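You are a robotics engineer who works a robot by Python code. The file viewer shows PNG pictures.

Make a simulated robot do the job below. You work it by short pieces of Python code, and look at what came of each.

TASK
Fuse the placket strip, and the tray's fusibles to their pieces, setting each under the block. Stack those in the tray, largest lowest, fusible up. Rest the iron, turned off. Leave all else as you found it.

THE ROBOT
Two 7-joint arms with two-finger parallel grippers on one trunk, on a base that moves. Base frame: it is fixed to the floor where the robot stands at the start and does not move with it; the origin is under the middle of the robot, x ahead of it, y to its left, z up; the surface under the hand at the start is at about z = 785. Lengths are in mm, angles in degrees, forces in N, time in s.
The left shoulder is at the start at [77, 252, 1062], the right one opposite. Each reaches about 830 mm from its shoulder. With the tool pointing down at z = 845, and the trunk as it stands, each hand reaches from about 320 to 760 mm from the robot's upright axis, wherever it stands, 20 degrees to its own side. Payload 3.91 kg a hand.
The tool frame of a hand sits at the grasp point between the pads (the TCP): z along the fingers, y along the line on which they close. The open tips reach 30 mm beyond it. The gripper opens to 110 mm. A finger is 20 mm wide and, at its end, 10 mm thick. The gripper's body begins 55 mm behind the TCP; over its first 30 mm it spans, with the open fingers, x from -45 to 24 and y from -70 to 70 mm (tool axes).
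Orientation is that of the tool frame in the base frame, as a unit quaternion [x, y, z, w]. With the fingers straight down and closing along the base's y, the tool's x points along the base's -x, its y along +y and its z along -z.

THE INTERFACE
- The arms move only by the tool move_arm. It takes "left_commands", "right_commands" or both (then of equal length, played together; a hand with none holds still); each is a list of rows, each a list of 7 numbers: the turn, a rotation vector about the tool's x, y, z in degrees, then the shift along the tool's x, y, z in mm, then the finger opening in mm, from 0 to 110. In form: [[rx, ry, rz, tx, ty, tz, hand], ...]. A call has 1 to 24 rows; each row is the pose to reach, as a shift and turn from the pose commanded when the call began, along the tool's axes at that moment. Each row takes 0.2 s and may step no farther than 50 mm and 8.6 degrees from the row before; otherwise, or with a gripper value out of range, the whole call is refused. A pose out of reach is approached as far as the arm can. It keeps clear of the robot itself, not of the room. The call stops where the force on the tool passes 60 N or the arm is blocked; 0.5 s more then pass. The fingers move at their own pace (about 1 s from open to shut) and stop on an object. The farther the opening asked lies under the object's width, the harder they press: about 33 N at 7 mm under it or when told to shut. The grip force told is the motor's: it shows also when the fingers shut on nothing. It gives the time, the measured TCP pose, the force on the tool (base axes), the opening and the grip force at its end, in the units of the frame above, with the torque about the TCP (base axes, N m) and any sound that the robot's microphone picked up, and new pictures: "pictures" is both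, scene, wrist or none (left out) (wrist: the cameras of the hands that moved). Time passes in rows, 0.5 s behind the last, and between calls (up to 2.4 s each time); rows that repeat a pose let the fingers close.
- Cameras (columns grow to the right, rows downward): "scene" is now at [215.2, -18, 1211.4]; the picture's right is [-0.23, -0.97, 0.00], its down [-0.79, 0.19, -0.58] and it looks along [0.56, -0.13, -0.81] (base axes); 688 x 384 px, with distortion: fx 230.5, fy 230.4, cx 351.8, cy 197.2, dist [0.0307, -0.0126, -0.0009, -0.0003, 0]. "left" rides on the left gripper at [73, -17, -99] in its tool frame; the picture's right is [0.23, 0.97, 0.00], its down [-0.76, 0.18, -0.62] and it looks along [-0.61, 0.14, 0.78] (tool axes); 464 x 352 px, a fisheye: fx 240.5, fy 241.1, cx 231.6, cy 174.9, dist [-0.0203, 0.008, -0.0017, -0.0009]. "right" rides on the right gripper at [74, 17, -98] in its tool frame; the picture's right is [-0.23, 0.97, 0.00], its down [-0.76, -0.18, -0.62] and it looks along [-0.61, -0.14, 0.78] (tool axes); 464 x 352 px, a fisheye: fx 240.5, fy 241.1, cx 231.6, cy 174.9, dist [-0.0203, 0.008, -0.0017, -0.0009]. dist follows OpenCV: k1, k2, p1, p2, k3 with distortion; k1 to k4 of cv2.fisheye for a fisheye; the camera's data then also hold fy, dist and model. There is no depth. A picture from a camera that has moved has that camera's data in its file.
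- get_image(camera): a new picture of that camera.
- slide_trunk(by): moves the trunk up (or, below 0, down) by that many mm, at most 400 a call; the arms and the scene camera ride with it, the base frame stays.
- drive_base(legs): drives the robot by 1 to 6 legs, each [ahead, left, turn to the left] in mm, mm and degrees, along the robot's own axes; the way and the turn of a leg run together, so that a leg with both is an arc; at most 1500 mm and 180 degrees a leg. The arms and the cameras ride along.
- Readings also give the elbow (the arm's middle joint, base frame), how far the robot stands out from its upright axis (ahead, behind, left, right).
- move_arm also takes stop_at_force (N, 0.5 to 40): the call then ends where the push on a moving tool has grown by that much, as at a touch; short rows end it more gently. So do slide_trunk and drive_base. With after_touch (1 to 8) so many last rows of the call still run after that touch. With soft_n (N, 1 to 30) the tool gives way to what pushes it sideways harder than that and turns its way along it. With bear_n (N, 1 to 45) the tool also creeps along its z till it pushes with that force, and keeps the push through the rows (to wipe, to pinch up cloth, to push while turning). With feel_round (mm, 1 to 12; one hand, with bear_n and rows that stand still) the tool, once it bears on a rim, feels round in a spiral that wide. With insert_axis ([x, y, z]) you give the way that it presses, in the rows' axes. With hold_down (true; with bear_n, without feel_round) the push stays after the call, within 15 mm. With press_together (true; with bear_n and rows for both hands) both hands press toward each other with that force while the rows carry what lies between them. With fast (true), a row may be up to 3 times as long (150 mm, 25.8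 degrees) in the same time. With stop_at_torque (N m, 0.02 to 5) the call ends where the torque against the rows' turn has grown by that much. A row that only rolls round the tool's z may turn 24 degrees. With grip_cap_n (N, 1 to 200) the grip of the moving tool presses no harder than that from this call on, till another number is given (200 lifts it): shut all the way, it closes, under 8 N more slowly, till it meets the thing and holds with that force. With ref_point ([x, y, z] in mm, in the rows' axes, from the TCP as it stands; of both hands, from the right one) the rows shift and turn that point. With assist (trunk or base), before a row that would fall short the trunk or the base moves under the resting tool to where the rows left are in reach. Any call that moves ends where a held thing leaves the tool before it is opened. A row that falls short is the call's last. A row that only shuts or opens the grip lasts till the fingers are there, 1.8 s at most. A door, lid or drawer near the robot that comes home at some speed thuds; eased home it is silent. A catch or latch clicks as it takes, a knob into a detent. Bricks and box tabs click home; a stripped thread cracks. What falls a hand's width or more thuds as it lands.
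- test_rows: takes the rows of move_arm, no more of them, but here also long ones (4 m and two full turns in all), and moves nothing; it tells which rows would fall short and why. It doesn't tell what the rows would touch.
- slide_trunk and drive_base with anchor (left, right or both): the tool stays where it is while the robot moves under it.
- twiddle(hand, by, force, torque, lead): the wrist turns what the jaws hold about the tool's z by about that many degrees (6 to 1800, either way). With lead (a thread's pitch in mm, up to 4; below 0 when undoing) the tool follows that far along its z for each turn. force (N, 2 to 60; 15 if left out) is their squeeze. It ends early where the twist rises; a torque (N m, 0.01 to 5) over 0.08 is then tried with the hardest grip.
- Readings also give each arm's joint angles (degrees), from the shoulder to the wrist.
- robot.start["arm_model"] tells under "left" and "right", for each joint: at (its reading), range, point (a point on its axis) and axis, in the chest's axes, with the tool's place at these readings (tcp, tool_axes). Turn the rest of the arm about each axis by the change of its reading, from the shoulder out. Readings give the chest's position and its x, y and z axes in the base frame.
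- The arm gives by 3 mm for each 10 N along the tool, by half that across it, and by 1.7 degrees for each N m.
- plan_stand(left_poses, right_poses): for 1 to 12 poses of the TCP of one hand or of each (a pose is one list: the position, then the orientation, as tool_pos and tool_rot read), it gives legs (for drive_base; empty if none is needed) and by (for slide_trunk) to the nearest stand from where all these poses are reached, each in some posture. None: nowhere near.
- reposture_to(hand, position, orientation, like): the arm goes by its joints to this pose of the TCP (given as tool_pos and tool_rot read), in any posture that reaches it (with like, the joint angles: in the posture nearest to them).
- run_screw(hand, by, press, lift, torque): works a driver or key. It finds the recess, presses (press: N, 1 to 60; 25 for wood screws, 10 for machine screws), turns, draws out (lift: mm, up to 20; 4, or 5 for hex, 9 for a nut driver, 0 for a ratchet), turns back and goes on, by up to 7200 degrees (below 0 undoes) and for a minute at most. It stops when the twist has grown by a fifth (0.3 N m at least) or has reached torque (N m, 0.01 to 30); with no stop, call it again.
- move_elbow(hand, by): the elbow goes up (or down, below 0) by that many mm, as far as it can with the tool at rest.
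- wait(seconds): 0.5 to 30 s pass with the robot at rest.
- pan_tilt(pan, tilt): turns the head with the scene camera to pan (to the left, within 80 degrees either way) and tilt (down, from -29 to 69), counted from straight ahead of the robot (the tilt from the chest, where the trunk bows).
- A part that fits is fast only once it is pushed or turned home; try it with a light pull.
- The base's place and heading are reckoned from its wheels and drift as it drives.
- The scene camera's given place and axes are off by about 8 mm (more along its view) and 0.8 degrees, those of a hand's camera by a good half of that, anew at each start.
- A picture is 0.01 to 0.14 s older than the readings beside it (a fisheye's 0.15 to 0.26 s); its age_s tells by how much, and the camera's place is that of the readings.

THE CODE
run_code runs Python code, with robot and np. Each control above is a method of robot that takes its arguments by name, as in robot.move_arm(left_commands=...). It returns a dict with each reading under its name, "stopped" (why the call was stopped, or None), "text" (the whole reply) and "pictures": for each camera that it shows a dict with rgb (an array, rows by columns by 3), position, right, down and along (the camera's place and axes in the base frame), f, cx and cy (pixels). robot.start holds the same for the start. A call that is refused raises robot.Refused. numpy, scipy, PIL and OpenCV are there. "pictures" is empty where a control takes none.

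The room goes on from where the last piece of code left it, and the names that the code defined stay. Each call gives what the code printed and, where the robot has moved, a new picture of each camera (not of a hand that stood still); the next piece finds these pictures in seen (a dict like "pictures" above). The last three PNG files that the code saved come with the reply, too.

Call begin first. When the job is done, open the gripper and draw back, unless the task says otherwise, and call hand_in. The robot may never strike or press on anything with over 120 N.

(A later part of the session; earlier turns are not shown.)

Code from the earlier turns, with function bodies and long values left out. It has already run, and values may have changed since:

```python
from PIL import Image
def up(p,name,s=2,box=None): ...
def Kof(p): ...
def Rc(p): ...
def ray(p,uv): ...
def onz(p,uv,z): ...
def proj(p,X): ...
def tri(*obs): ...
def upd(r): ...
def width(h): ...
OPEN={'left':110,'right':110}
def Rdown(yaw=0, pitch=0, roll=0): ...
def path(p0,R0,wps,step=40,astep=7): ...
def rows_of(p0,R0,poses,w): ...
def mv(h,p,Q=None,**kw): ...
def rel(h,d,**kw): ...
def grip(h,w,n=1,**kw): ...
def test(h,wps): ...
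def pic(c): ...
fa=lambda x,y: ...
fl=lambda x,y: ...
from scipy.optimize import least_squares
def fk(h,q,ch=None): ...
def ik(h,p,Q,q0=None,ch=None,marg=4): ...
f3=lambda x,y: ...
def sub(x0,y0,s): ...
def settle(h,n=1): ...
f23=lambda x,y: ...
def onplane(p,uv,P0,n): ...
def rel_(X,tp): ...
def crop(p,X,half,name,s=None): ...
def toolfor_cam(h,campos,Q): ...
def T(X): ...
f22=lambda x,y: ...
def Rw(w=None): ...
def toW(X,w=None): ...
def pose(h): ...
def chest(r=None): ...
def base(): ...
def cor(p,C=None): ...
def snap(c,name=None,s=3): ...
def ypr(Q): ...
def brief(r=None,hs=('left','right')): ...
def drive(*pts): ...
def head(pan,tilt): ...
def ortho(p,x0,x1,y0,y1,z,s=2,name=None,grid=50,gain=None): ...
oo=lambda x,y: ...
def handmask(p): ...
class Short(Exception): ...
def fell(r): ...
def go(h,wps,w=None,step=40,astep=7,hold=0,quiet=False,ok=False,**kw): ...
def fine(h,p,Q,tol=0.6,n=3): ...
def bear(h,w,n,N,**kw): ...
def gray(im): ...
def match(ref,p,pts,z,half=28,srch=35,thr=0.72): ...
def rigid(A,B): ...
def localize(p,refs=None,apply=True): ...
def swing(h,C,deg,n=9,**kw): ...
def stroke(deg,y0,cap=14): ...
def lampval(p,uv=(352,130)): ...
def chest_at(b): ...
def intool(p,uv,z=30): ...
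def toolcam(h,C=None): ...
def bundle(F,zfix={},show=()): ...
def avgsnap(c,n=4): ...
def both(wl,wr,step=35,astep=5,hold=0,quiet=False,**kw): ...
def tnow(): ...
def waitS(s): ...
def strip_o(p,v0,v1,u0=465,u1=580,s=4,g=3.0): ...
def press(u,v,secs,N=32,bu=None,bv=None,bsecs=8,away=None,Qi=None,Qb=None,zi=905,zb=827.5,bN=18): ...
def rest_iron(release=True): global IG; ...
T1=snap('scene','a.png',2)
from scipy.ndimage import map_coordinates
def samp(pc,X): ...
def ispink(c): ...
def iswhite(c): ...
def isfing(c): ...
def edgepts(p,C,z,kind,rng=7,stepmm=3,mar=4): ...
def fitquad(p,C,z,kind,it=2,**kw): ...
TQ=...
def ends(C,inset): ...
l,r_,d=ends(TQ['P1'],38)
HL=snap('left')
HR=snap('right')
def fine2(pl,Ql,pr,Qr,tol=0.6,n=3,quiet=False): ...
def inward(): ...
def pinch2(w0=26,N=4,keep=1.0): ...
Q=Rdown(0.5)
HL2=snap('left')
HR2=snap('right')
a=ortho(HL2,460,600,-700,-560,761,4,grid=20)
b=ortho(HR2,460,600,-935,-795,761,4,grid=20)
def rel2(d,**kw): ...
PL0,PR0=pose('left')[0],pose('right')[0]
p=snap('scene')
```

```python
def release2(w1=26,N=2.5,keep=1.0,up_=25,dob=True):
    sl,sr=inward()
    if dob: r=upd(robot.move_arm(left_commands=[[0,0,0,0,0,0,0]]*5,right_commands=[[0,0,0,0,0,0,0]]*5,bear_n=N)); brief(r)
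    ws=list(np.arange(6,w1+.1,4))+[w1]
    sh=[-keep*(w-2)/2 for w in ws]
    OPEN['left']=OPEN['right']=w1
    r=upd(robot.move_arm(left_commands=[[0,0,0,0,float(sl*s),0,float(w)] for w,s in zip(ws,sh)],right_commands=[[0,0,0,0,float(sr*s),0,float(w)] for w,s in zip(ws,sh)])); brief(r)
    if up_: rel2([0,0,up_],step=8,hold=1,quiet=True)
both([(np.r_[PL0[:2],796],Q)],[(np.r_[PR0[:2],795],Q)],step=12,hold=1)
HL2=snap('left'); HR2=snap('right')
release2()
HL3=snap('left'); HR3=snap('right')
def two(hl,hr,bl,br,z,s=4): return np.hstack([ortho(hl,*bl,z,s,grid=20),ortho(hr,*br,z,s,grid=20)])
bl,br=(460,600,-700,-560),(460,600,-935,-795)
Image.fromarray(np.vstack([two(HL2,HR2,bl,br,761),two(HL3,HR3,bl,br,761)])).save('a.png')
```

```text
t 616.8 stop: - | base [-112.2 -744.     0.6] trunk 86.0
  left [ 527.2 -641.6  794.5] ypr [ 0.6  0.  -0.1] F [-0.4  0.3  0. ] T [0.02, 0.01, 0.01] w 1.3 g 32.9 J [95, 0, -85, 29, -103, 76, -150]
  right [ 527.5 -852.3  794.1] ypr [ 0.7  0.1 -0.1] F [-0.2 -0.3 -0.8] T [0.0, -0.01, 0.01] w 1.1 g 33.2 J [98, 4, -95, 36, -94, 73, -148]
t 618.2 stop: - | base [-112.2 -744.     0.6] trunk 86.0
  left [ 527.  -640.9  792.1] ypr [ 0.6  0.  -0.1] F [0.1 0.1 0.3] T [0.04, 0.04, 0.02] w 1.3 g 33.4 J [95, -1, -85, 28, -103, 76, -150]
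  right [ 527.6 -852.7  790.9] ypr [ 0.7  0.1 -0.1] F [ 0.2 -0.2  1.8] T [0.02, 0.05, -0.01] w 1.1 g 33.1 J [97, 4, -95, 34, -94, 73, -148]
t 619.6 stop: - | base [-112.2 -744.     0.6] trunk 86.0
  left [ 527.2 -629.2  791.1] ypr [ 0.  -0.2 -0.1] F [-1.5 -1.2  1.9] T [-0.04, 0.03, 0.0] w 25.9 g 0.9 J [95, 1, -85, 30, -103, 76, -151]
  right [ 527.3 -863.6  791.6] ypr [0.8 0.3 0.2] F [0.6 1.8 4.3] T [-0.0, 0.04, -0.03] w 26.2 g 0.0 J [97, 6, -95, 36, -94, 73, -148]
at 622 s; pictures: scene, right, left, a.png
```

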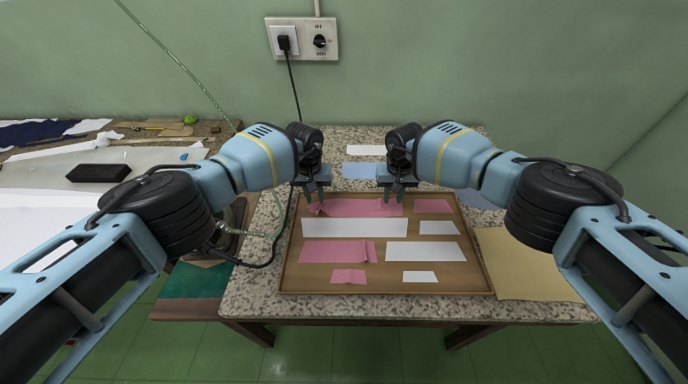

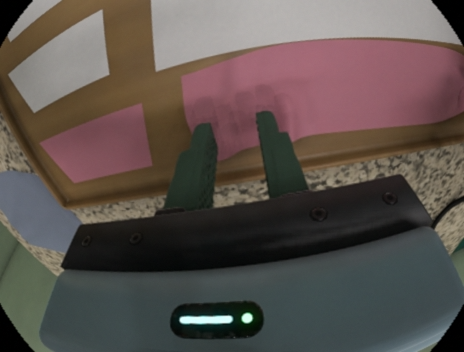

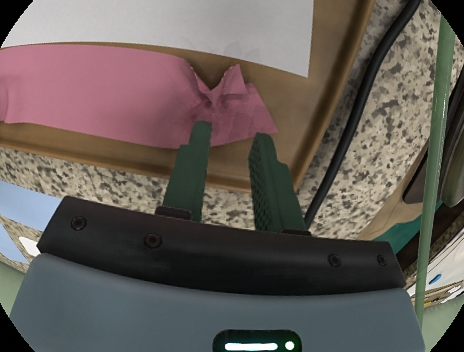

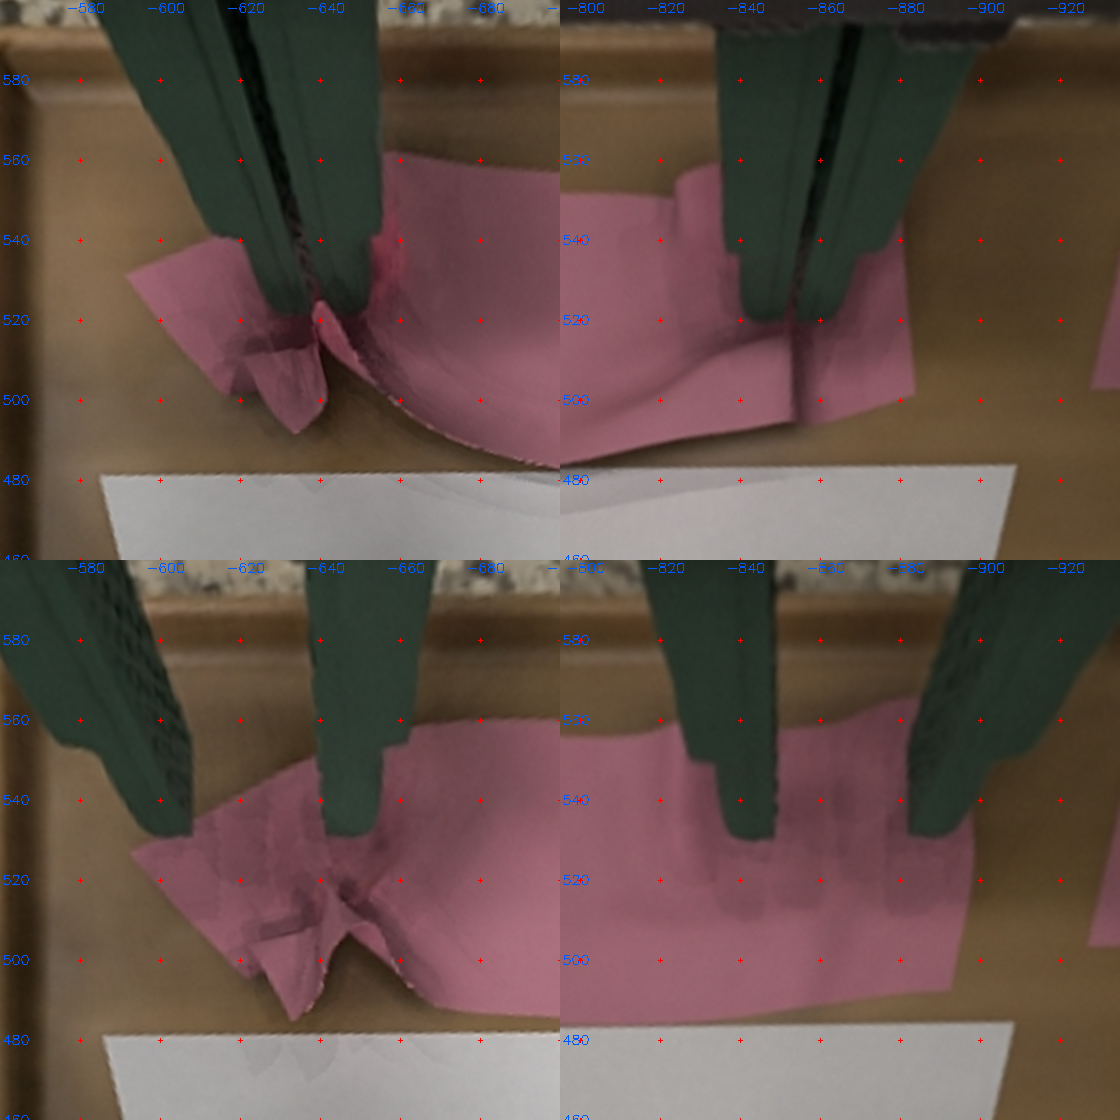

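```python
both([([540,-640,870],Q)],[([540,-860,870],Q)],hold=2,quiet=True)
HL=snap('left'); HR=snap('right'); S=snap('scene')
a=ortho(HL,460,600,-760,-560,761,5,grid=20); b=ortho(S,460,600,-930,-560,761,1000/370,grid=50)
Image.fromarray(np.vstack([a,b[:,:1000]])).save('a.png')
up(HL,'b.png',5,(150,30,330,170))
```

```text
at 623 s; pictures: scene, right, left, a.png, b.png
```

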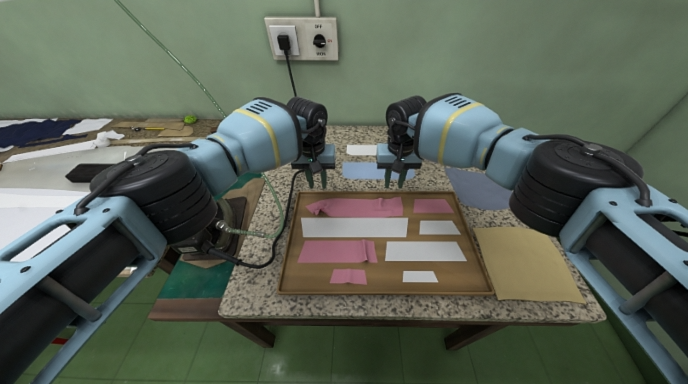

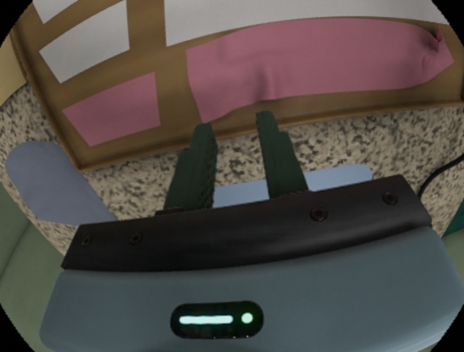

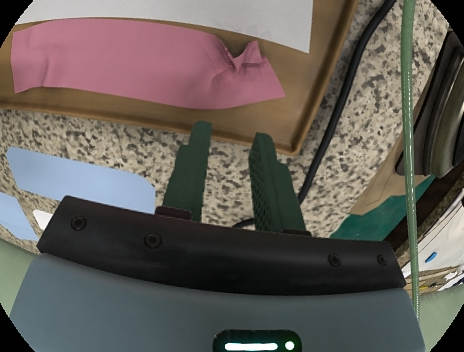

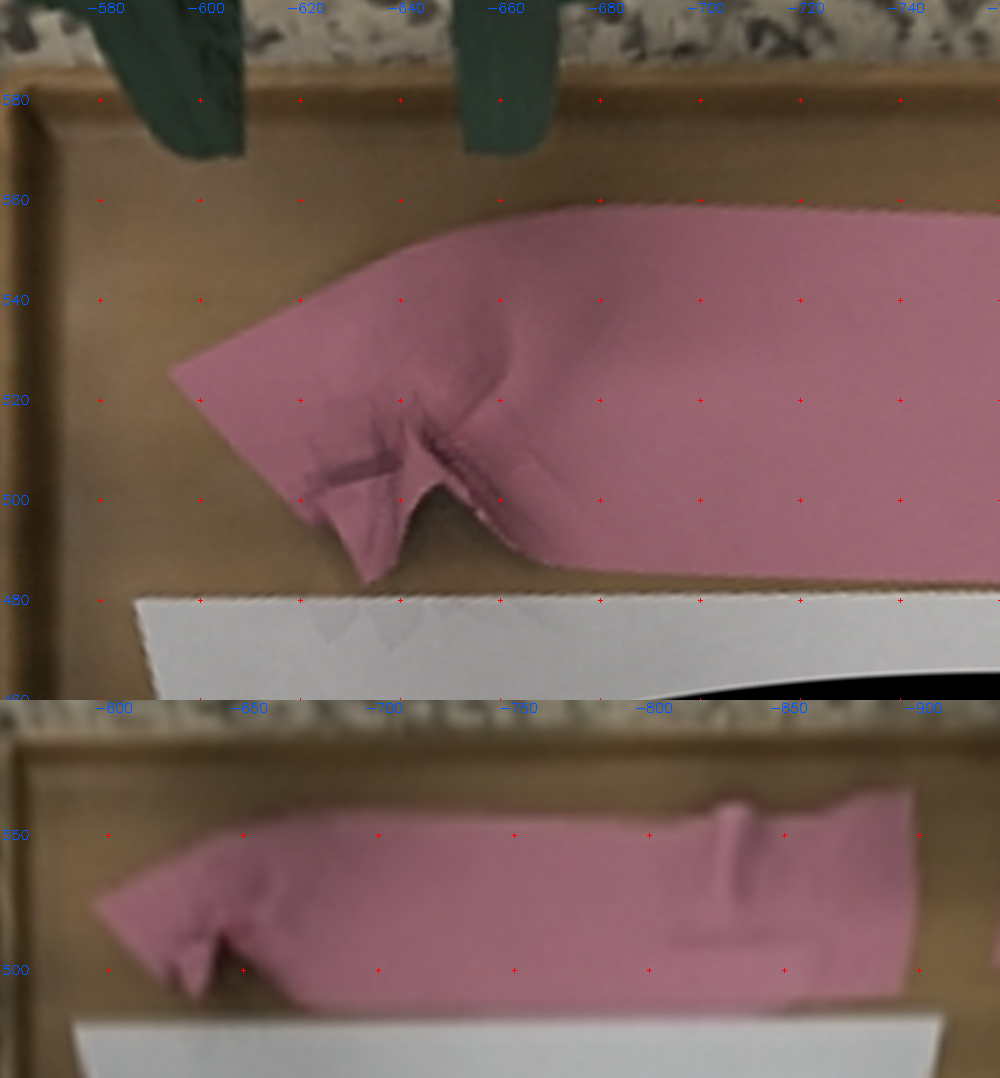

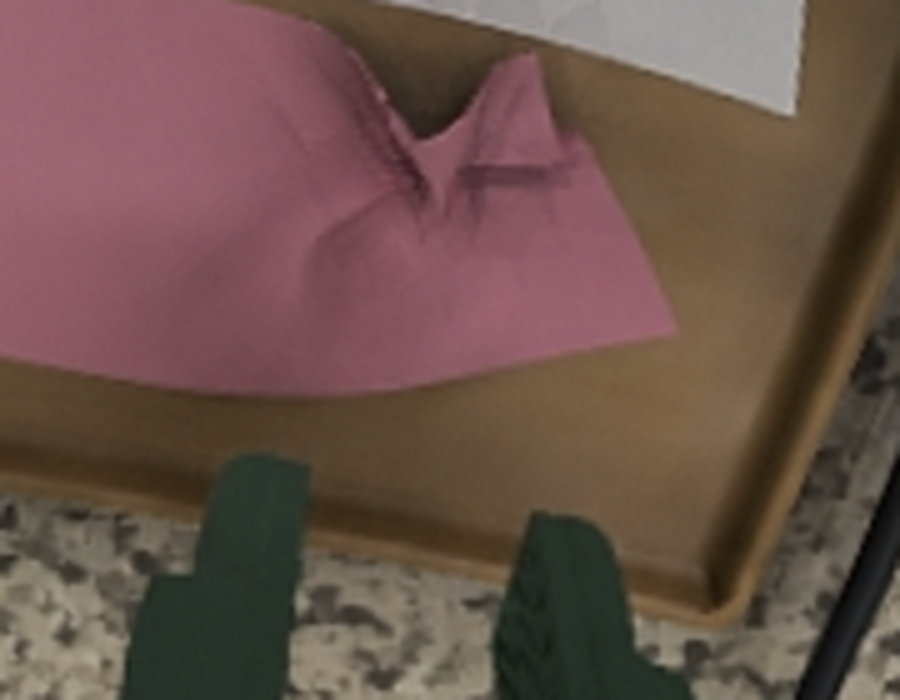

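```python
def touch(h,uv,zc,N,Q=None,w=None,hover=14,n=5,**kw):
    Q=Q or pose(h)[1]
    if w is not None: OPEN[h]=w
    go(h,[([uv[0],uv[1],zc+hover],Q),([uv[0],uv[1],zc+4],Q)],step=30,hold=1,quiet=True)
    if np.linalg.norm(pose(h)[0][:2]-np.array(uv))>1.0: mv(h,[uv[0],uv[1],zc+4],Q,hold=1,quiet=True)
    return bear(h,OPEN[h],n,N,**kw)
def drag(h,pts,N=None,step=6,lift=20,dz=0):
    p0,Q0=pose(h); wps=[(np.r_[q[0],q[1],p0[2]+dz],Q0 if len(q)<3 else q[2]) for q in pts]
    kw={'bear_n':N} if N else {}
    go(h,wps,step=step,astep=4,hold=1,**kw)
    if lift: rel(h,[0,0,lift],step=12,quiet=True)
OPEN['left']=OPEN['right']=0
both([([500,-632,840],Q)],[([520,-800,840],Q)],quiet=True)
touch('right',(520,-800),791,8)
touch('left',(494,-631),791.5,2.5)
H1=snap('left')
drag('left',[(496,-600)],lift=45)
mv('left',[540,-640,860],Q,hold=2,quiet=True)
H2=snap('left')
Image.fromarray(np.hstack([ortho(H,460,600,-720,-560,761,4,grid=20) for H in (H1,H2)])).save('a.png')
```

```text
t 625.9 stop: - | base [-112.2 -744.     0.6] trunk 86.0
  right [ 519.8 -799.9  790.9] ypr [ 0.3 -0.2 -0.1] F [-1.1 -0.9  6.9] T [0.02, 0.06, 0.0] w 0.1 g 22.2 J [97, -5, -95, 25, -94, 74, -148]
t 628.3 stop: - | base [-112.2 -744.     0.6] trunk 86.0
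  left [ 494.3 -630.1  792.1] ypr [ 0.8  0.1 -0.1] F [ 0.2 -0.1 -0.1] T [-0.0, -0.03, 0.02] w 0.0 g 22.6 J [94, 11, -87, 51, -105, 77, -138]
t 630.3 stop: - | base [-112.2 -744.     0.6] trunk 86.0
  left [ 498.  -599.5  792.9] ypr [ 0.8  0.3 -0.2] F [-0.2  0.3  0.4] T [-0.01, 0.03, 0.02] w 0.0 g 22.4 J [94, 14, -87, 53, -104, 77, -140]
at 633 s; pictures: scene, right, left, a.png
```

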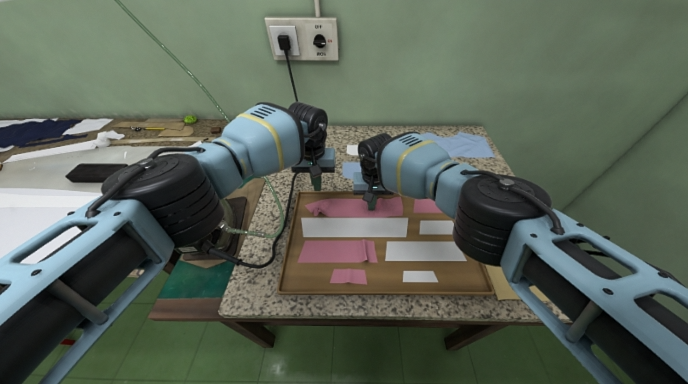

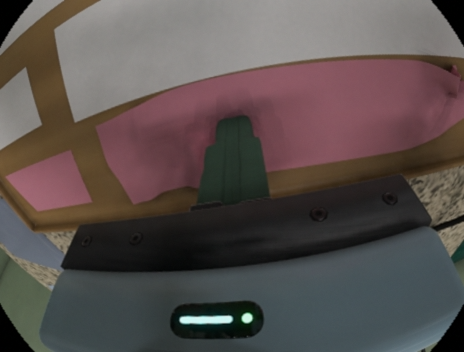

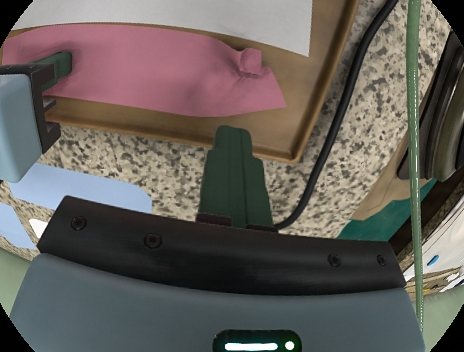

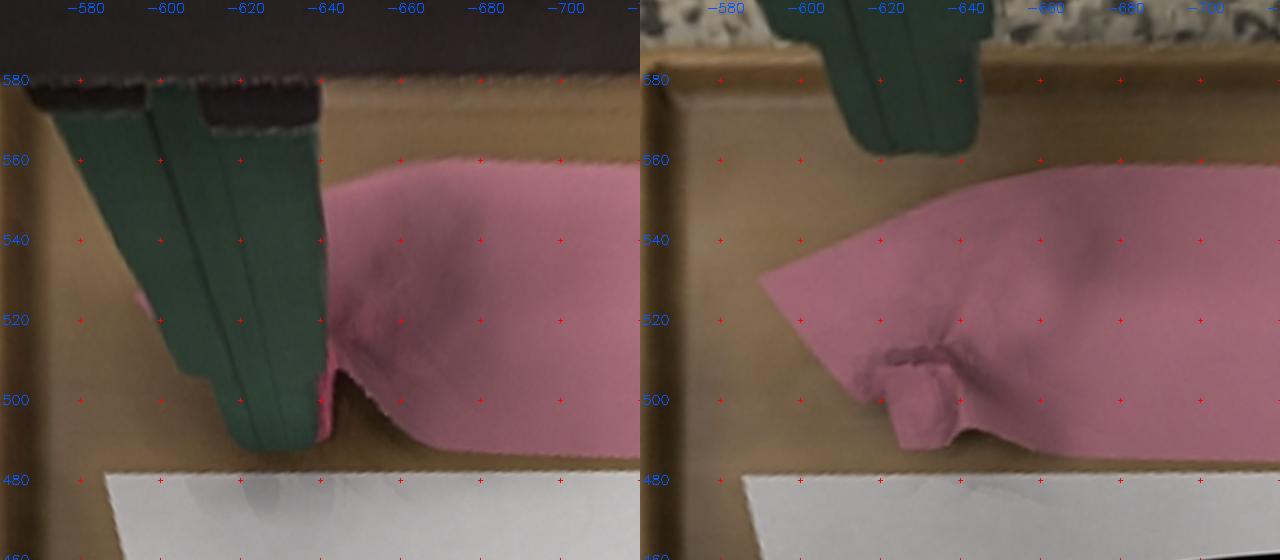

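```python
def wipe(h,a,pts,zc,N=3,Q=None,w=None,step=5,lift=22,pre=6,hover=16,quiet=False):
    Q=Q or pose(h)[1]
    if w is not None: OPEN[h]=w
    go(h,[([a[0],a[1],zc+hover],Q),([a[0],a[1],zc+3],Q)],step=30,hold=1,quiet=True)
    if np.linalg.norm(pose(h)[0]-np.array([a[0],a[1],zc+3]))>1.2: mv(h,[a[0],a[1],zc+3],Q,hold=1,quiet=True)
    p0,Q0=pose(h); wps=[(np.r_[q[0],q[1],p0[2]],Q0 if len(q)<3 else q[2]) for q in pts]
    ps=path(p0,Q0,wps,step,4)
    while len(ps)>24-pre-1: step*=1.1; ps=path(p0,Q0,wps,step,5)
    ps=[(p0,Q0)]*pre+ps+[ps[-1]]
    r=upd(robot.move_arm(**{h+'_commands':rows_of(p0,Q0,ps,OPEN[h])},bear_n=N))
    if not quiet or r['stopped']: brief(r,(h,))
    if lift: rel(h,[0,0,lift],step=12,quiet=True)
def lookL(name=None):
    mv('left',[540,-640,860],Q,hold=2,quiet=True); return snap('left')
wipe('left',(522,-612),[(550,-602)],791,3)
H1=lookL()
wipe('left',(499,-631),[(497,-600)],791,3)
H2=lookL()
Image.fromarray(np.hstack([ortho(H,460,600,-720,-560,761,4,grid=20) for H in (H1,H2)])).save('a.png')
```

```text
t 636.7 stop: - | base [-112.2 -744.     0.6] trunk 86.0
  left [ 540.8 -605.7  791.2] ypr [ 0.2 -0.3  0.3] F [-0.1  0.3  1. ] T [-0.0, 0.01, 0.0] w 0.0 g 23.5 J [96, -5, -85, 12, -100, 74, -162]
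  * left hand out of reach, approached as far as the arm can row 11 (row 11: the arm is stretched; short by 3.0 mm and 0.0 degrees)
t 642.7 stop: - | base [-112.2 -744.     0.6] trunk 86.0
  left [ 497.7 -600.4  791.1] ypr [ 0.2  0.1 -0.5] F [-0.  -2.7  2.6] T [-0.06, -0.04, -0.02] w 0.0 g 23.3 J [95, 14, -89, 53, -102, 76, -140]
at 645 s; pictures: scene, left, a.png
```

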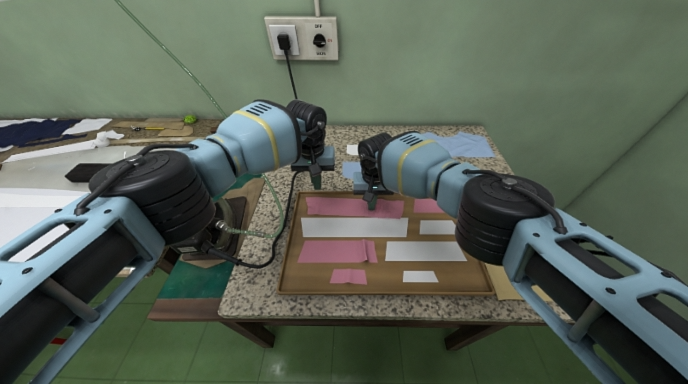

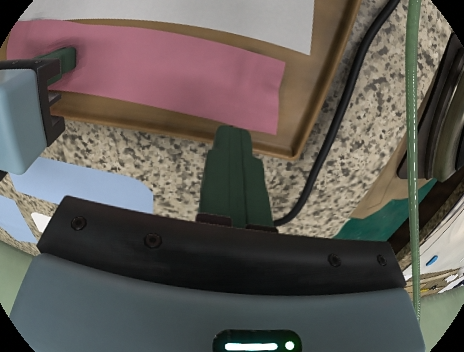

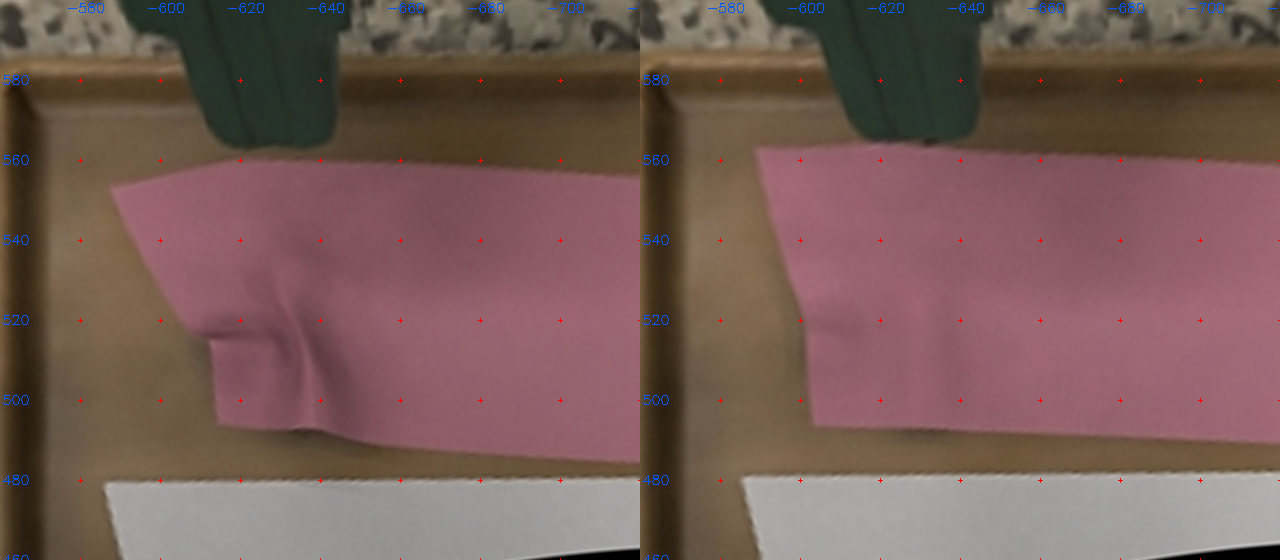

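```python
rel('right',[0,0,30],quiet=True); mv('right',[520,-900,850],Q,quiet=True)
QL=Rdown(180)
go('left',[([490,-660,900],Rdown(60)),([490,-670,900],Rdown(120)),([500,-680,880],QL)],astep=8,quiet=True)
touch('left',(522,-690),791,9,QL)
wipe('right',(540,-860),[(541,-905)],791,3)
wipe('right',(503,-865),[(504,-898)],791,3)
rel('left',[0,0,25],quiet=True)
both([([500,-630,880],QL)],[([530,-870,880],Q)],hold=2)
HL=snap('left'); HR=snap('right'); S=snap('scene')
ortho(S,460,600,-930,-560,761,3,'a.png')
C,n=fitquad(S,[(562,-588),(562,-910),(488,-895),(493,-603)],761,'p'); print(C.round(1),n)
```

```text
t 654.7 stop: - | base [-112.2 -744.     0.6] trunk 86.0
  left [ 520.9 -690.5  790.8] ypr [-179.7   -0.1   -0.1] F [0.6 0.4 0.3] T [0.02, -0.01, 0.01] w 0.0 g 22.6 J [95, -13, -78, 12, -110, 75, 25]
  * left hand out of reach, approached as far as the arm can row 2 (row 2: the arm is stretched; short by 0.0 mm and 0.0 degrees)
t 659.4 stop: - | base [-112.2 -744.     0.6] trunk 86.0
  right [ 540.1 -902.9  790.6] ypr [ 0.8  0.  -0.1] F [0.4 0.4 3.3] T [0.04, 0.02, 0.01] w 0.1 g 22.8 J [97, 8, -94, 32, -94, 73, -154]
t 664.8 stop: - | base [-112.2 -744.     0.6] trunk 86.0
  right [ 505.8 -898.6  792. ] ypr [ 0.8 -0.1 -0.1] F [-0.2  0.9  3.4] T [0.03, -0.0, -0.01] w 0.1 g 23.2 J [98, 16, -96, 53, -96, 73, -142]
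t 667.7 stop: - | base [-112.2 -744.1    0.6] trunk 86.0
  left [ 499.9 -629.4  879.6] ypr [179.7  -0.1   0.1] F [-0.7  0.4  0.5] T [0.04, -0.01, -0.04] w 0.0 g 22.6 J [98, 14, -78, 60, -107, 89, 44]
  right [ 529.6 -868.9  880. ] ypr [ 0.3 -0.1 -0.2] F [0.3 0.3 0.1] T [0.04, -0.01, 0.03] w 0.1 g 22.7 J [105, 12, -93, 49, -93, 81, -142]
[[ 564.3 -587.5]
 [ 555.5 -908.7]
 [ 480.6 -893.5]
 [ 495.3 -602.5]] [83, 0, 72, 0]
at 668 s; pictures: scene, right, left, a.png
```

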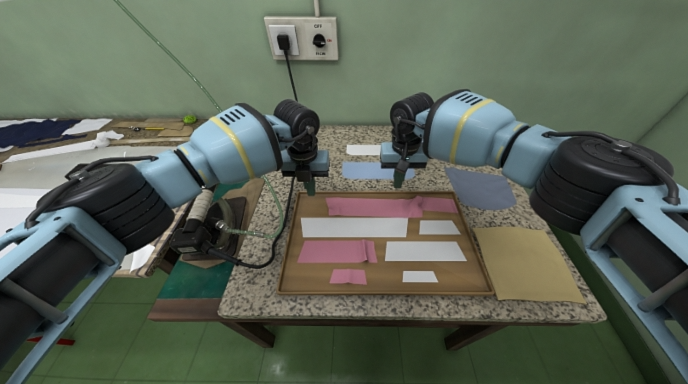

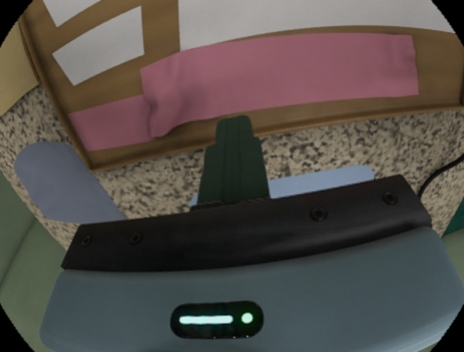

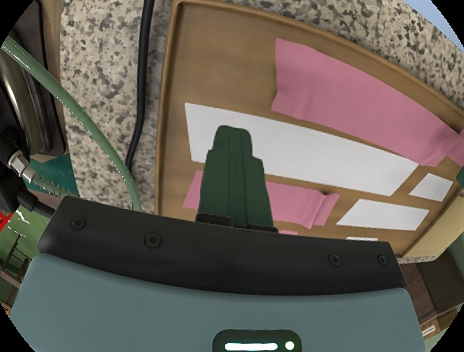

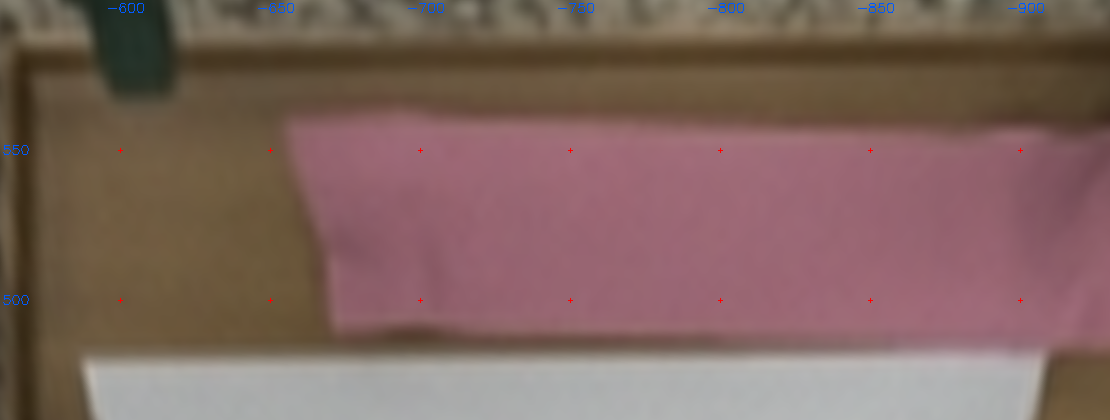

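```python
r=upd(robot.slide_trunk(by=-50)); brief(r); print([ (k,r[k]) for k in r if 'stands out' in k or 'stand' in k])
both([([500,-660,880],QL)],[([520,-900,860],Q)],hold=2)
HR=snap('right'); S=snap('scene')
a=ortho(HR,440,600,-1070,-850,761,5,grid=20); b=ortho(S,400,600,-1080,-560,761,1100/520)
Image.fromarray(np.vstack([a,b[:,:1100]])).save('a.png')
```

```text
t 669.0 stop: - | base [-112.2 -744.     0.6] trunk 136.0
  left [ 500.  -630.2  829.5] ypr [179.8   0.1   0.2] F [-0.2  0.7 -0.5] T [-0.0, 0.02, 0.0] w 0.0 g 23.0 J [102, 16, -78, 64, -108, 90, 46]
  right [ 530.2 -870.6  829.7] ypr [ 0.3 -0.   0.2] F [-0.4  1.   0.3] T [0.01, 0.0, 0.0] w 0.1 g 23.0 J [109, 15, -89, 55, -96, 83, -139]
[('stands out', [716.0, 298.0, 389.0, 379.0])]
t 670.0 stop: - | base [-112.2 -744.     0.6] trunk 136.0
  left [ 498.9 -659.7  879. ] ypr [179.8   0.2   0.1] F [ 0.2  0.1 -0. ] T [0.0, 0.0, 0.02] w 0.0 g 23.2 J [106, 12, -76, 64, -106, 95, 49]
  right [ 519.7 -901.5  860.8] ypr [ 0.2  0.1 -0.2] F [-0.  -0.1  0.3] T [0.03, -0.02, -0.01] w 0.1 g 22.6 J [111, 22, -88, 64, -96, 86, -137]
at 670 s; pictures: scene, right, left, a.png
```

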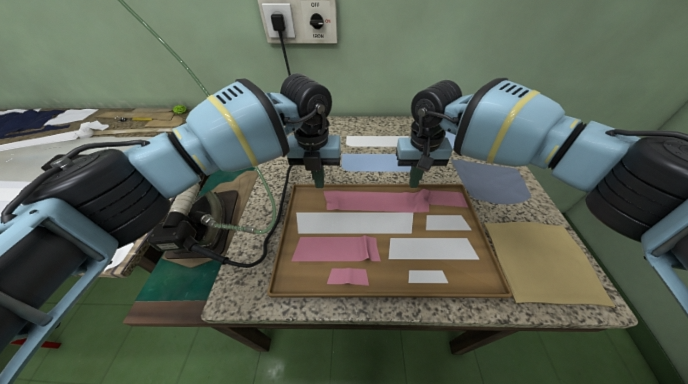

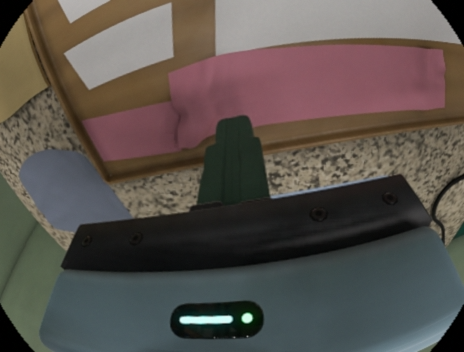

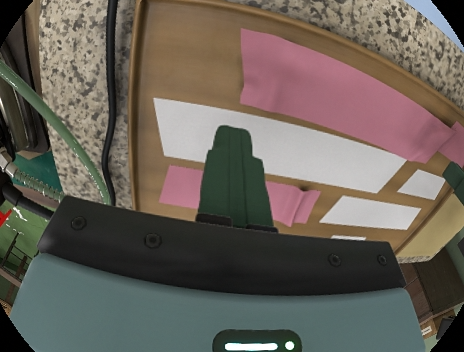

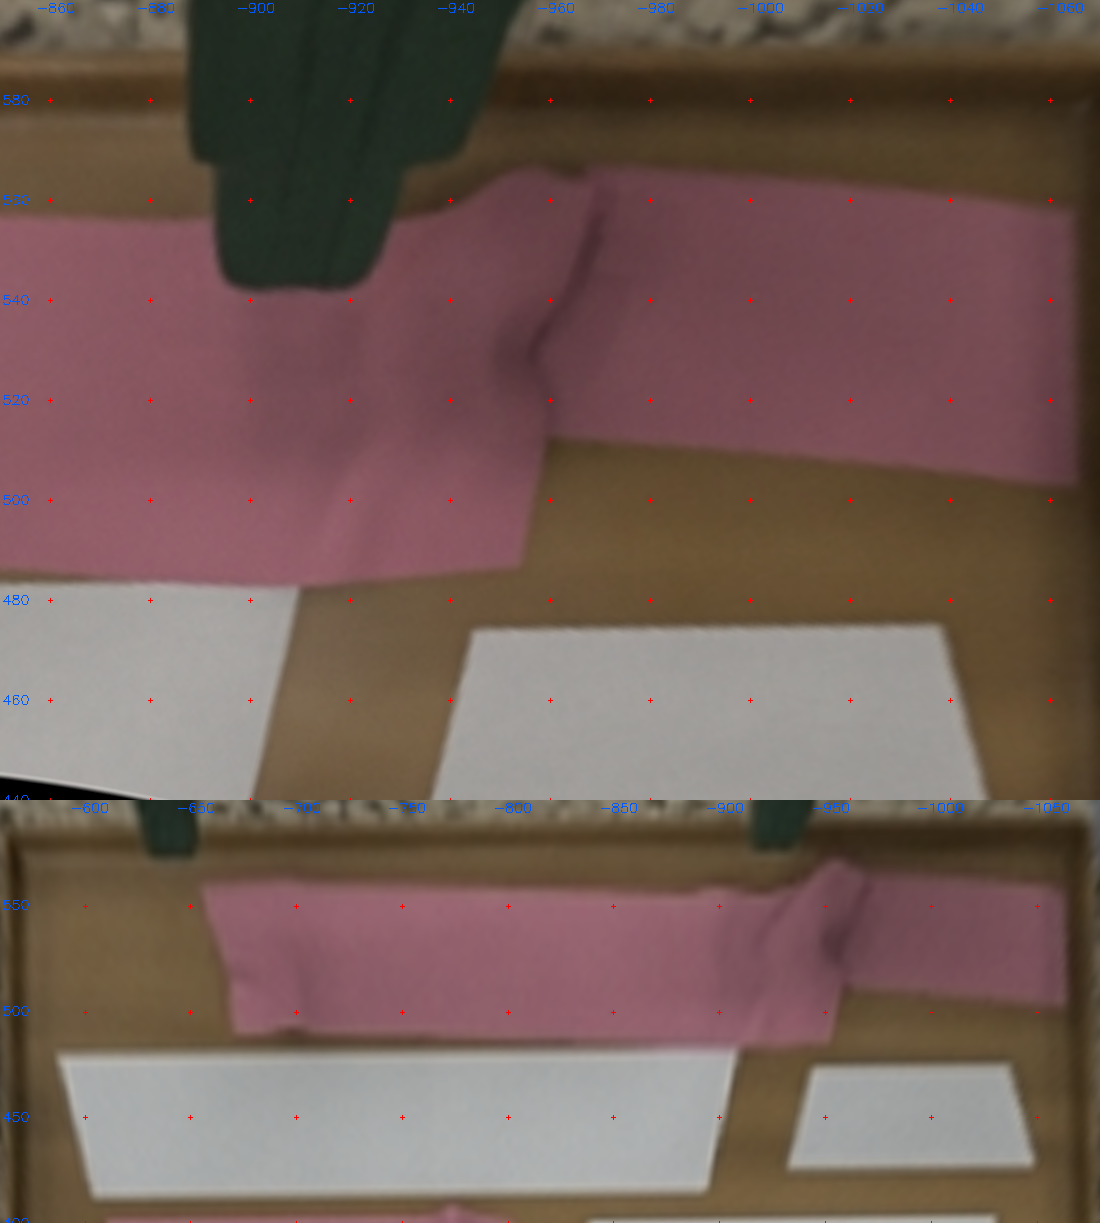

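```python
def anchor(h,uv,zc,N=9,Q=None,w=None):
    r=touch(h,uv,zc,N,Q,w,n=6); f=r.get(h+'_mean force',r[h+'_wrist_force'])[2]
    assert f>0.55*N,'anchor too light %.1f'%f
wipe('left',(528,-683),[(528,-618)],791,3,step=6,lift=15)
anchor('left',(524,-680),791)
wipe('right',(535,-868),[(540,-908)],791,3)
wipe('right',(503,-868),[(504,-896)],791,3)
rel('left',[0,0,25],quiet=True)
wipe('right',(536,-978),[(532,-962)],791,3)
both([([500,-630,880],QL)],[([530,-900,880],Q)],hold=2)
HL=snap('left'); HR=snap('right'); S=snap('scene')
ortho(S,400,600,-1080,-560,761,2.4,'a.png')
C,n=fitquad(S,[(562,-588),(562,-910),(488,-895),(493,-603)],761,'p'); print(C.round(1),n)
```

```text
t 675.6 stop: - | base [-112.2 -744.     0.6] trunk 136.0
  left [ 528.2 -618.1  790.9] ypr [179.8  -0.1   0.1] F [-0.9 -0.8  3.5] T [-0.04, -0.02, 0.03] w 0.0 g 22.5 J [101, 11, -79, 50, -108, 84, 38]
t 679.8 stop: - | base [-112.2 -744.     0.6] trunk 136.0
  left [ 524.6 -680.9  791.1] ypr [179.6  -0.1   0.1] F [-0.7  0.9  6.8] T [0.01, 0.0, -0.01] w 0.0 g 23.0 J [102, 2, -80, 42, -109, 84, 40]
t 685.2 stop: - | base [-112.2 -744.     0.6] trunk 136.0
  right [ 540.7 -909.   791.7] ypr [0.4 0.1 0.1] F [0.9 2.4 4.1] T [0.12, -0.02, 0.01] w 0.1 g 23.2 J [106, 16, -90, 50, -98, 79, -145]
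t 690.2 stop: - | base [-112.2 -744.     0.6] trunk 136.0
  right [ 504.2 -895.5  790.9] ypr [0.3 0.2 0. ] F [1.2 2.6 2.8] T [0.07, -0.03, 0.01] w 0.1 g 22.4 J [105, 22, -90, 65, -99, 80, -136]
t 695.7 stop: - | base [-112.2 -744.     0.6] trunk 136.0
  right [ 532.6 -962.3  790. ] ypr [ 0.3  0.  -0.1] F [-0.5 -0.5  3.2] T [-0.01, 0.01, 0.0] w 0.1 g 22.5 J [105, 24, -89, 56, -98, 79, -147]
t 697.6 stop: - | base [-112.2 -744.1    0.6] trunk 136.0
  left [ 500.1 -629.   879.9] ypr [179.8  -0.    0. ] F [-0.3  0.2  0.4] T [0.02, 0.01, -0.01] w 0.0 g 22.8 J [107, 16, -76, 67, -105, 95, 48]
  right [ 530.2 -901.4  880.3] ypr [ 0.6 -0.1 -0.1] F [-0.   0.1  0.4] T [0.02, 0.0, 0.0] w 0.1 g 23.0 J [113, 20, -87, 60, -95, 88, -140]
[[ 561.6 -588.1]
 [ 558.3 -917.4]
 [ 481.8 -898.9]
 [ 492.  -603.2]] [104, 24, 81, 0]
at 698 s; pictures: scene, right, left, a.png
```

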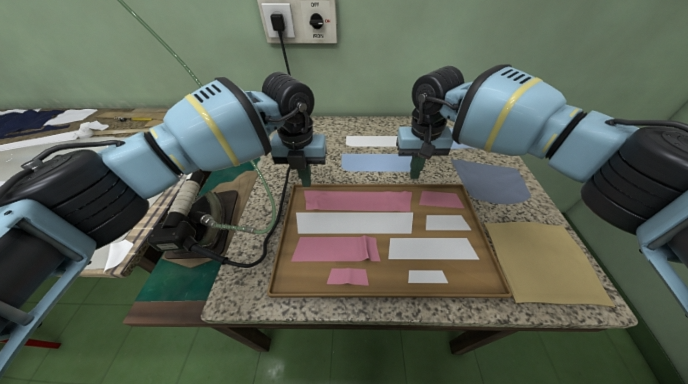

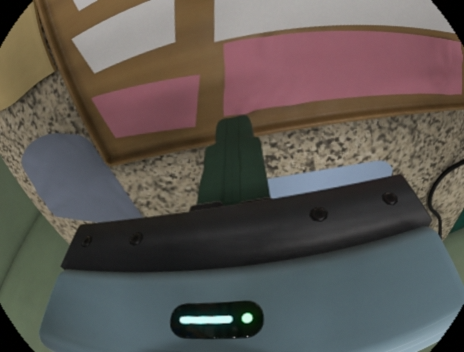

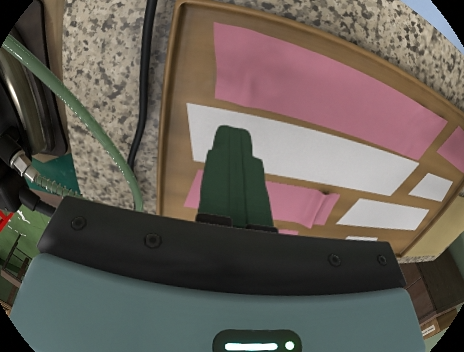

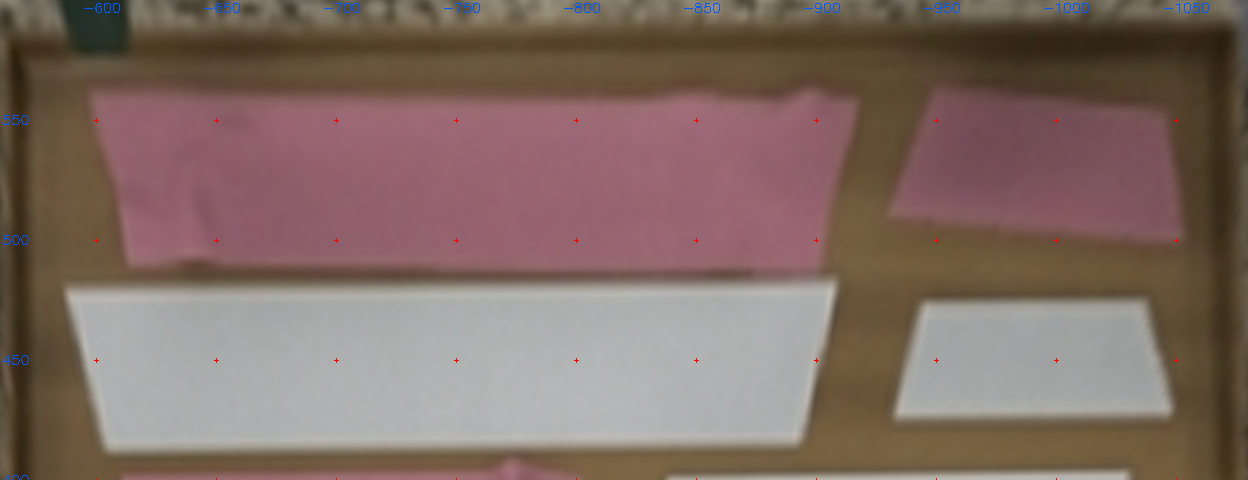

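```python
def pinch2(w0=14,N=4,keep=1.0):
    sl,sr=inward()
    ws=[w0]*7+list(np.arange(w0-4,1.9,-4))+[0,0,0]
    sh=[keep*(w0-max(w,2))/2 for w in ws]
    OPEN['left']=OPEN['right']=0
    r=upd(robot.move_arm(left_commands=[[0,0,0,0,float(sl*s),0,float(w)] for w,s in zip(ws,sh)],right_commands=[[0,0,0,0,float(sr*s),0,float(w)] for w,s in zip(ws,sh)],bear_n=N)); brief(r)
OPEN['left']=OPEN['right']=14
l=np.array([526,-632.]); r_=np.array([521.5,-882.])
both([(np.r_[l,815],QL)],[(np.r_[r_,815],Rdown(0))],hold=1,quiet=True)
fine2(np.r_[l,794],QL,np.r_[r_,794],Rdown(0))
pinch2(14)
HL2=snap('left'); HR2=snap('right'); PL0,PR0=pose('left')[0],pose('right')[0]
rel2([0,0,60],step=15,hold=2)
HL3=snap('left'); HR3=snap('right')
bl,br=(460,600,-700,-560),(460,600,-945,-805)
Image.fromarray(two(HL2,HR2,bl,br,761)).save('a.png')
p=snap('scene'); up(p,'b.png',6,(270,130,450,240))
```

```text
t 700.6 stop: - | base [-112.2 -744.     0.6] trunk 136.0
  left [ 525.9 -631.6  794.3] ypr [-179.6   -0.     0.1] F [ 0.7 -0.8  0.3] T [0.03, -0.02, -0.01] w 14.2 g 0.0 J [101, 9, -79, 49, -108, 85, 39]
  right [ 520.5 -881.1  792.5] ypr [ 0.2  0.  -0.1] F [ 0.6 -0.3 -0.2] T [0.0, 0.0, -0.01] w 13.8 g 0.0 J [105, 17, -90, 57, -99, 80, -139]
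t 708.2 stop: - | base [-112.2 -744.     0.6] trunk 136.0
  left [ 526.  -639.3  791.1] ypr [-179.7   -0.2   -0. ] F [0.3 0.6 3.9] T [0.01, 0.03, 0.02] w 1.1 g 1.0 J [101, 8, -79, 49, -108, 84, 39]
  right [ 521.4 -874.8  791.1] ypr [ 0.2  0.2 -0.1] F [-0.  -0.1  3.6] T [0.0, 0.03, 0.02] w 1.0 g 0.3 J [105, 16, -90, 56, -99, 80, -139]
t 709.5 stop: - | base [-112.2 -744.     0.6] trunk 136.0
  left [ 527.3 -637.4  849.9] ypr [-179.6   -0.2    0.1] F [ 0.1 -0.  -0. ] T [-0.01, -0.0, -0.01] w 0.7 g 0.1 J [106, 10, -78, 54, -106, 90, 42]
  right [ 521.8 -876.2  850.8] ypr [ 0.2  0.2 -0.1] F [-0.3 -0.1  0.3] T [0.02, -0.0, 0.01] w 0.6 g 0.0 J [110, 18, -88, 61, -97, 85, -136]
at 710 s; pictures: scene, right, left, a.png, b.png
```

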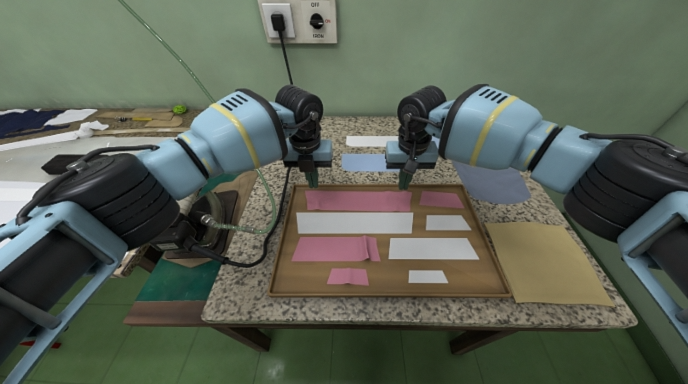

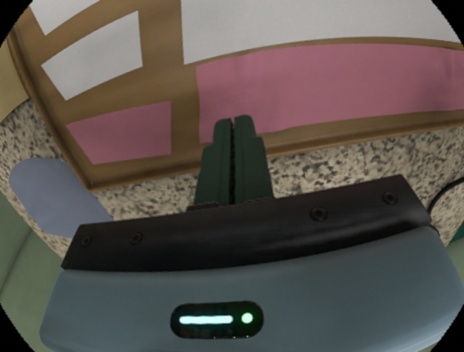

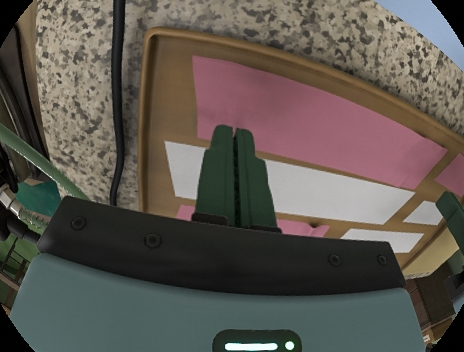

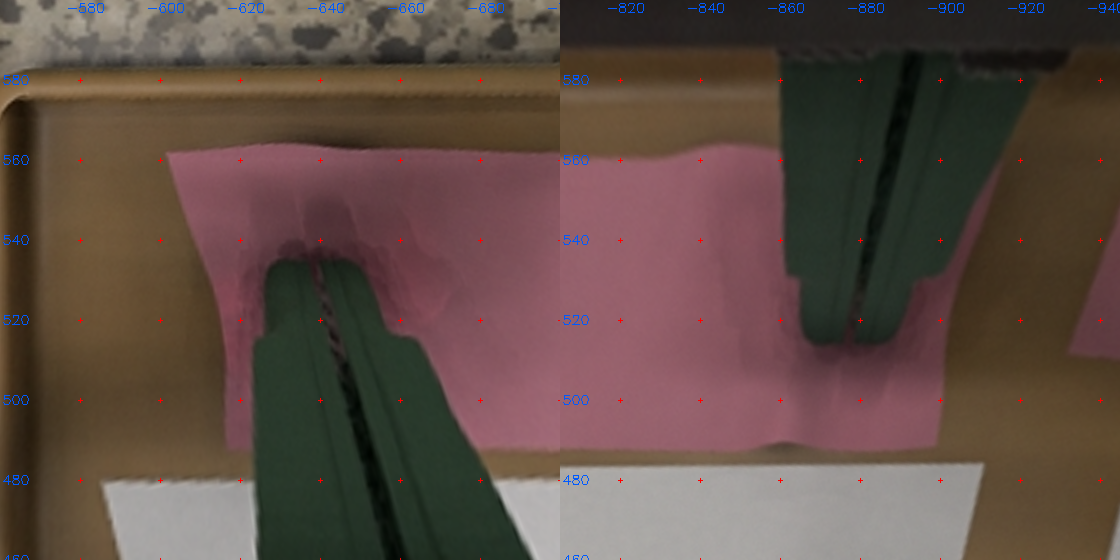

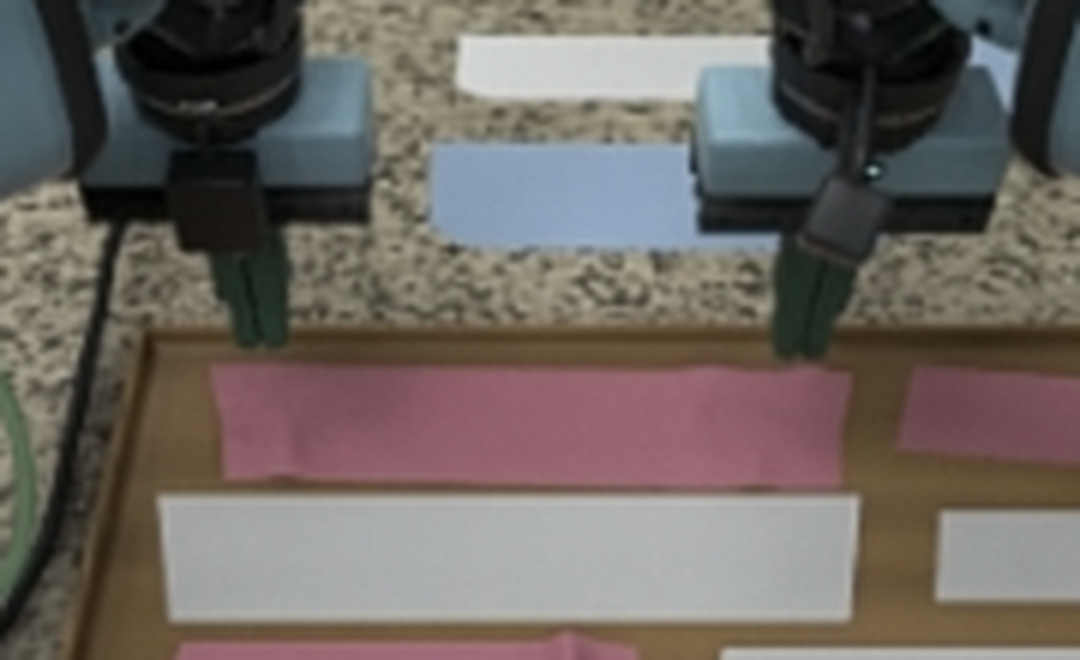

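```python
def pinch2(w0=18,N=4,keep=1.0):
    sl,sr=inward()
    r=upd(robot.move_arm(left_commands=[[0,0,0,0,0,0,w0]]*6,right_commands=[[0,0,0,0,0,0,w0]]*6,bear_n=N)); brief(r)
    ws=[w0*2/3,w0/3,0,0,0]
    sh=[keep*(w0-max(w,1))/2 for w in ws]
    OPEN['left']=OPEN['right']=0
    r=upd(robot.move_arm(left_commands=[[0,0,0,0,float(sl*s),0,float(w)] for w,s in zip(ws,sh)],right_commands=[[0,0,0,0,float(sr*s),0,float(w)] for w,s in zip(ws,sh)])); brief(r)
OPEN['left']=OPEN['right']=18
l=np.array([526,-636.]); r_=np.array([522.5,-876.])
both([(np.r_[l,815],QL)],[(np.r_[r_,815],Rdown(0))],hold=1,quiet=True)
fine2(np.r_[l,794],QL,np.r_[r_,794],Rdown(0),quiet=True)
pinch2(18,4.5)
HL2=snap('left'); HR2=snap('right'); PL0,PR0=pose('left')[0],pose('right')[0]
rel2([0,0,60],step=15,hold=2)
Image.fromarray(two(HL2,HR2,bl,br,761)).save('a.png')
p=snap('scene'); up(p,'b.png',6,(270,130,450,240))
```

```text
t 713.8 stop: - | base [-112.2 -744.     0.6] trunk 136.0
  left [ 524.5 -636.9  791.2] ypr [179.9  -0.3   0.2] F [0.2 0.1 3.2] T [0.01, 0.0, -0.03] w 17.7 g 0.4 J [101, 9, -80, 49, -108, 84, 39]
  right [ 522.7 -876.   791.1] ypr [ 0.2 -0.2 -0.1] F [ 0.  -0.2  2.7] T [-0.02, -0.03, 0.02] w 17.5 g 0.1 J [105, 16, -90, 55, -99, 80, -139]
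t 714.9 stop: - | base [-112.2 -744.     0.6] trunk 136.0
  left [ 525.2 -644.4  790.6] ypr [179.9  -0.    0. ] F [-0.5  0.6  4.2] T [0.04, 0.06, 0.01] w 0.0 g 25.6 J [101, 7, -80, 48, -108, 84, 39]
  right [ 522.6 -866.8  791.1] ypr [-0.1  0.1 -0.2] F [ 0.4 -1.4  5.3] T [-0.05, 0.01, -0.01] w 0.2 g 26.1 J [105, 15, -90, 55, -99, 80, -138]
t 716.3 stop: - | base [-112.2 -744.     0.6] trunk 136.0
  left [ 526.4 -645.   847.1] ypr [179.9   0.1   0.1] F [-0.2  0.3  0.3] T [-0.01, 0.01, 0.0] w 0.0 g 25.5 J [106, 9, -78, 53, -106, 90, 42]
  right [ 521.9 -867.6  847.7] ypr [ 0.   0.  -0.1] F [ 0.1 -0.2  0.1] T [0.0, -0.01, 0.0] w 0.2 g 26.0 J [110, 17, -88, 60, -97, 86, -136]
at 716 s; pictures: scene, right, left, a.png, b.png
```

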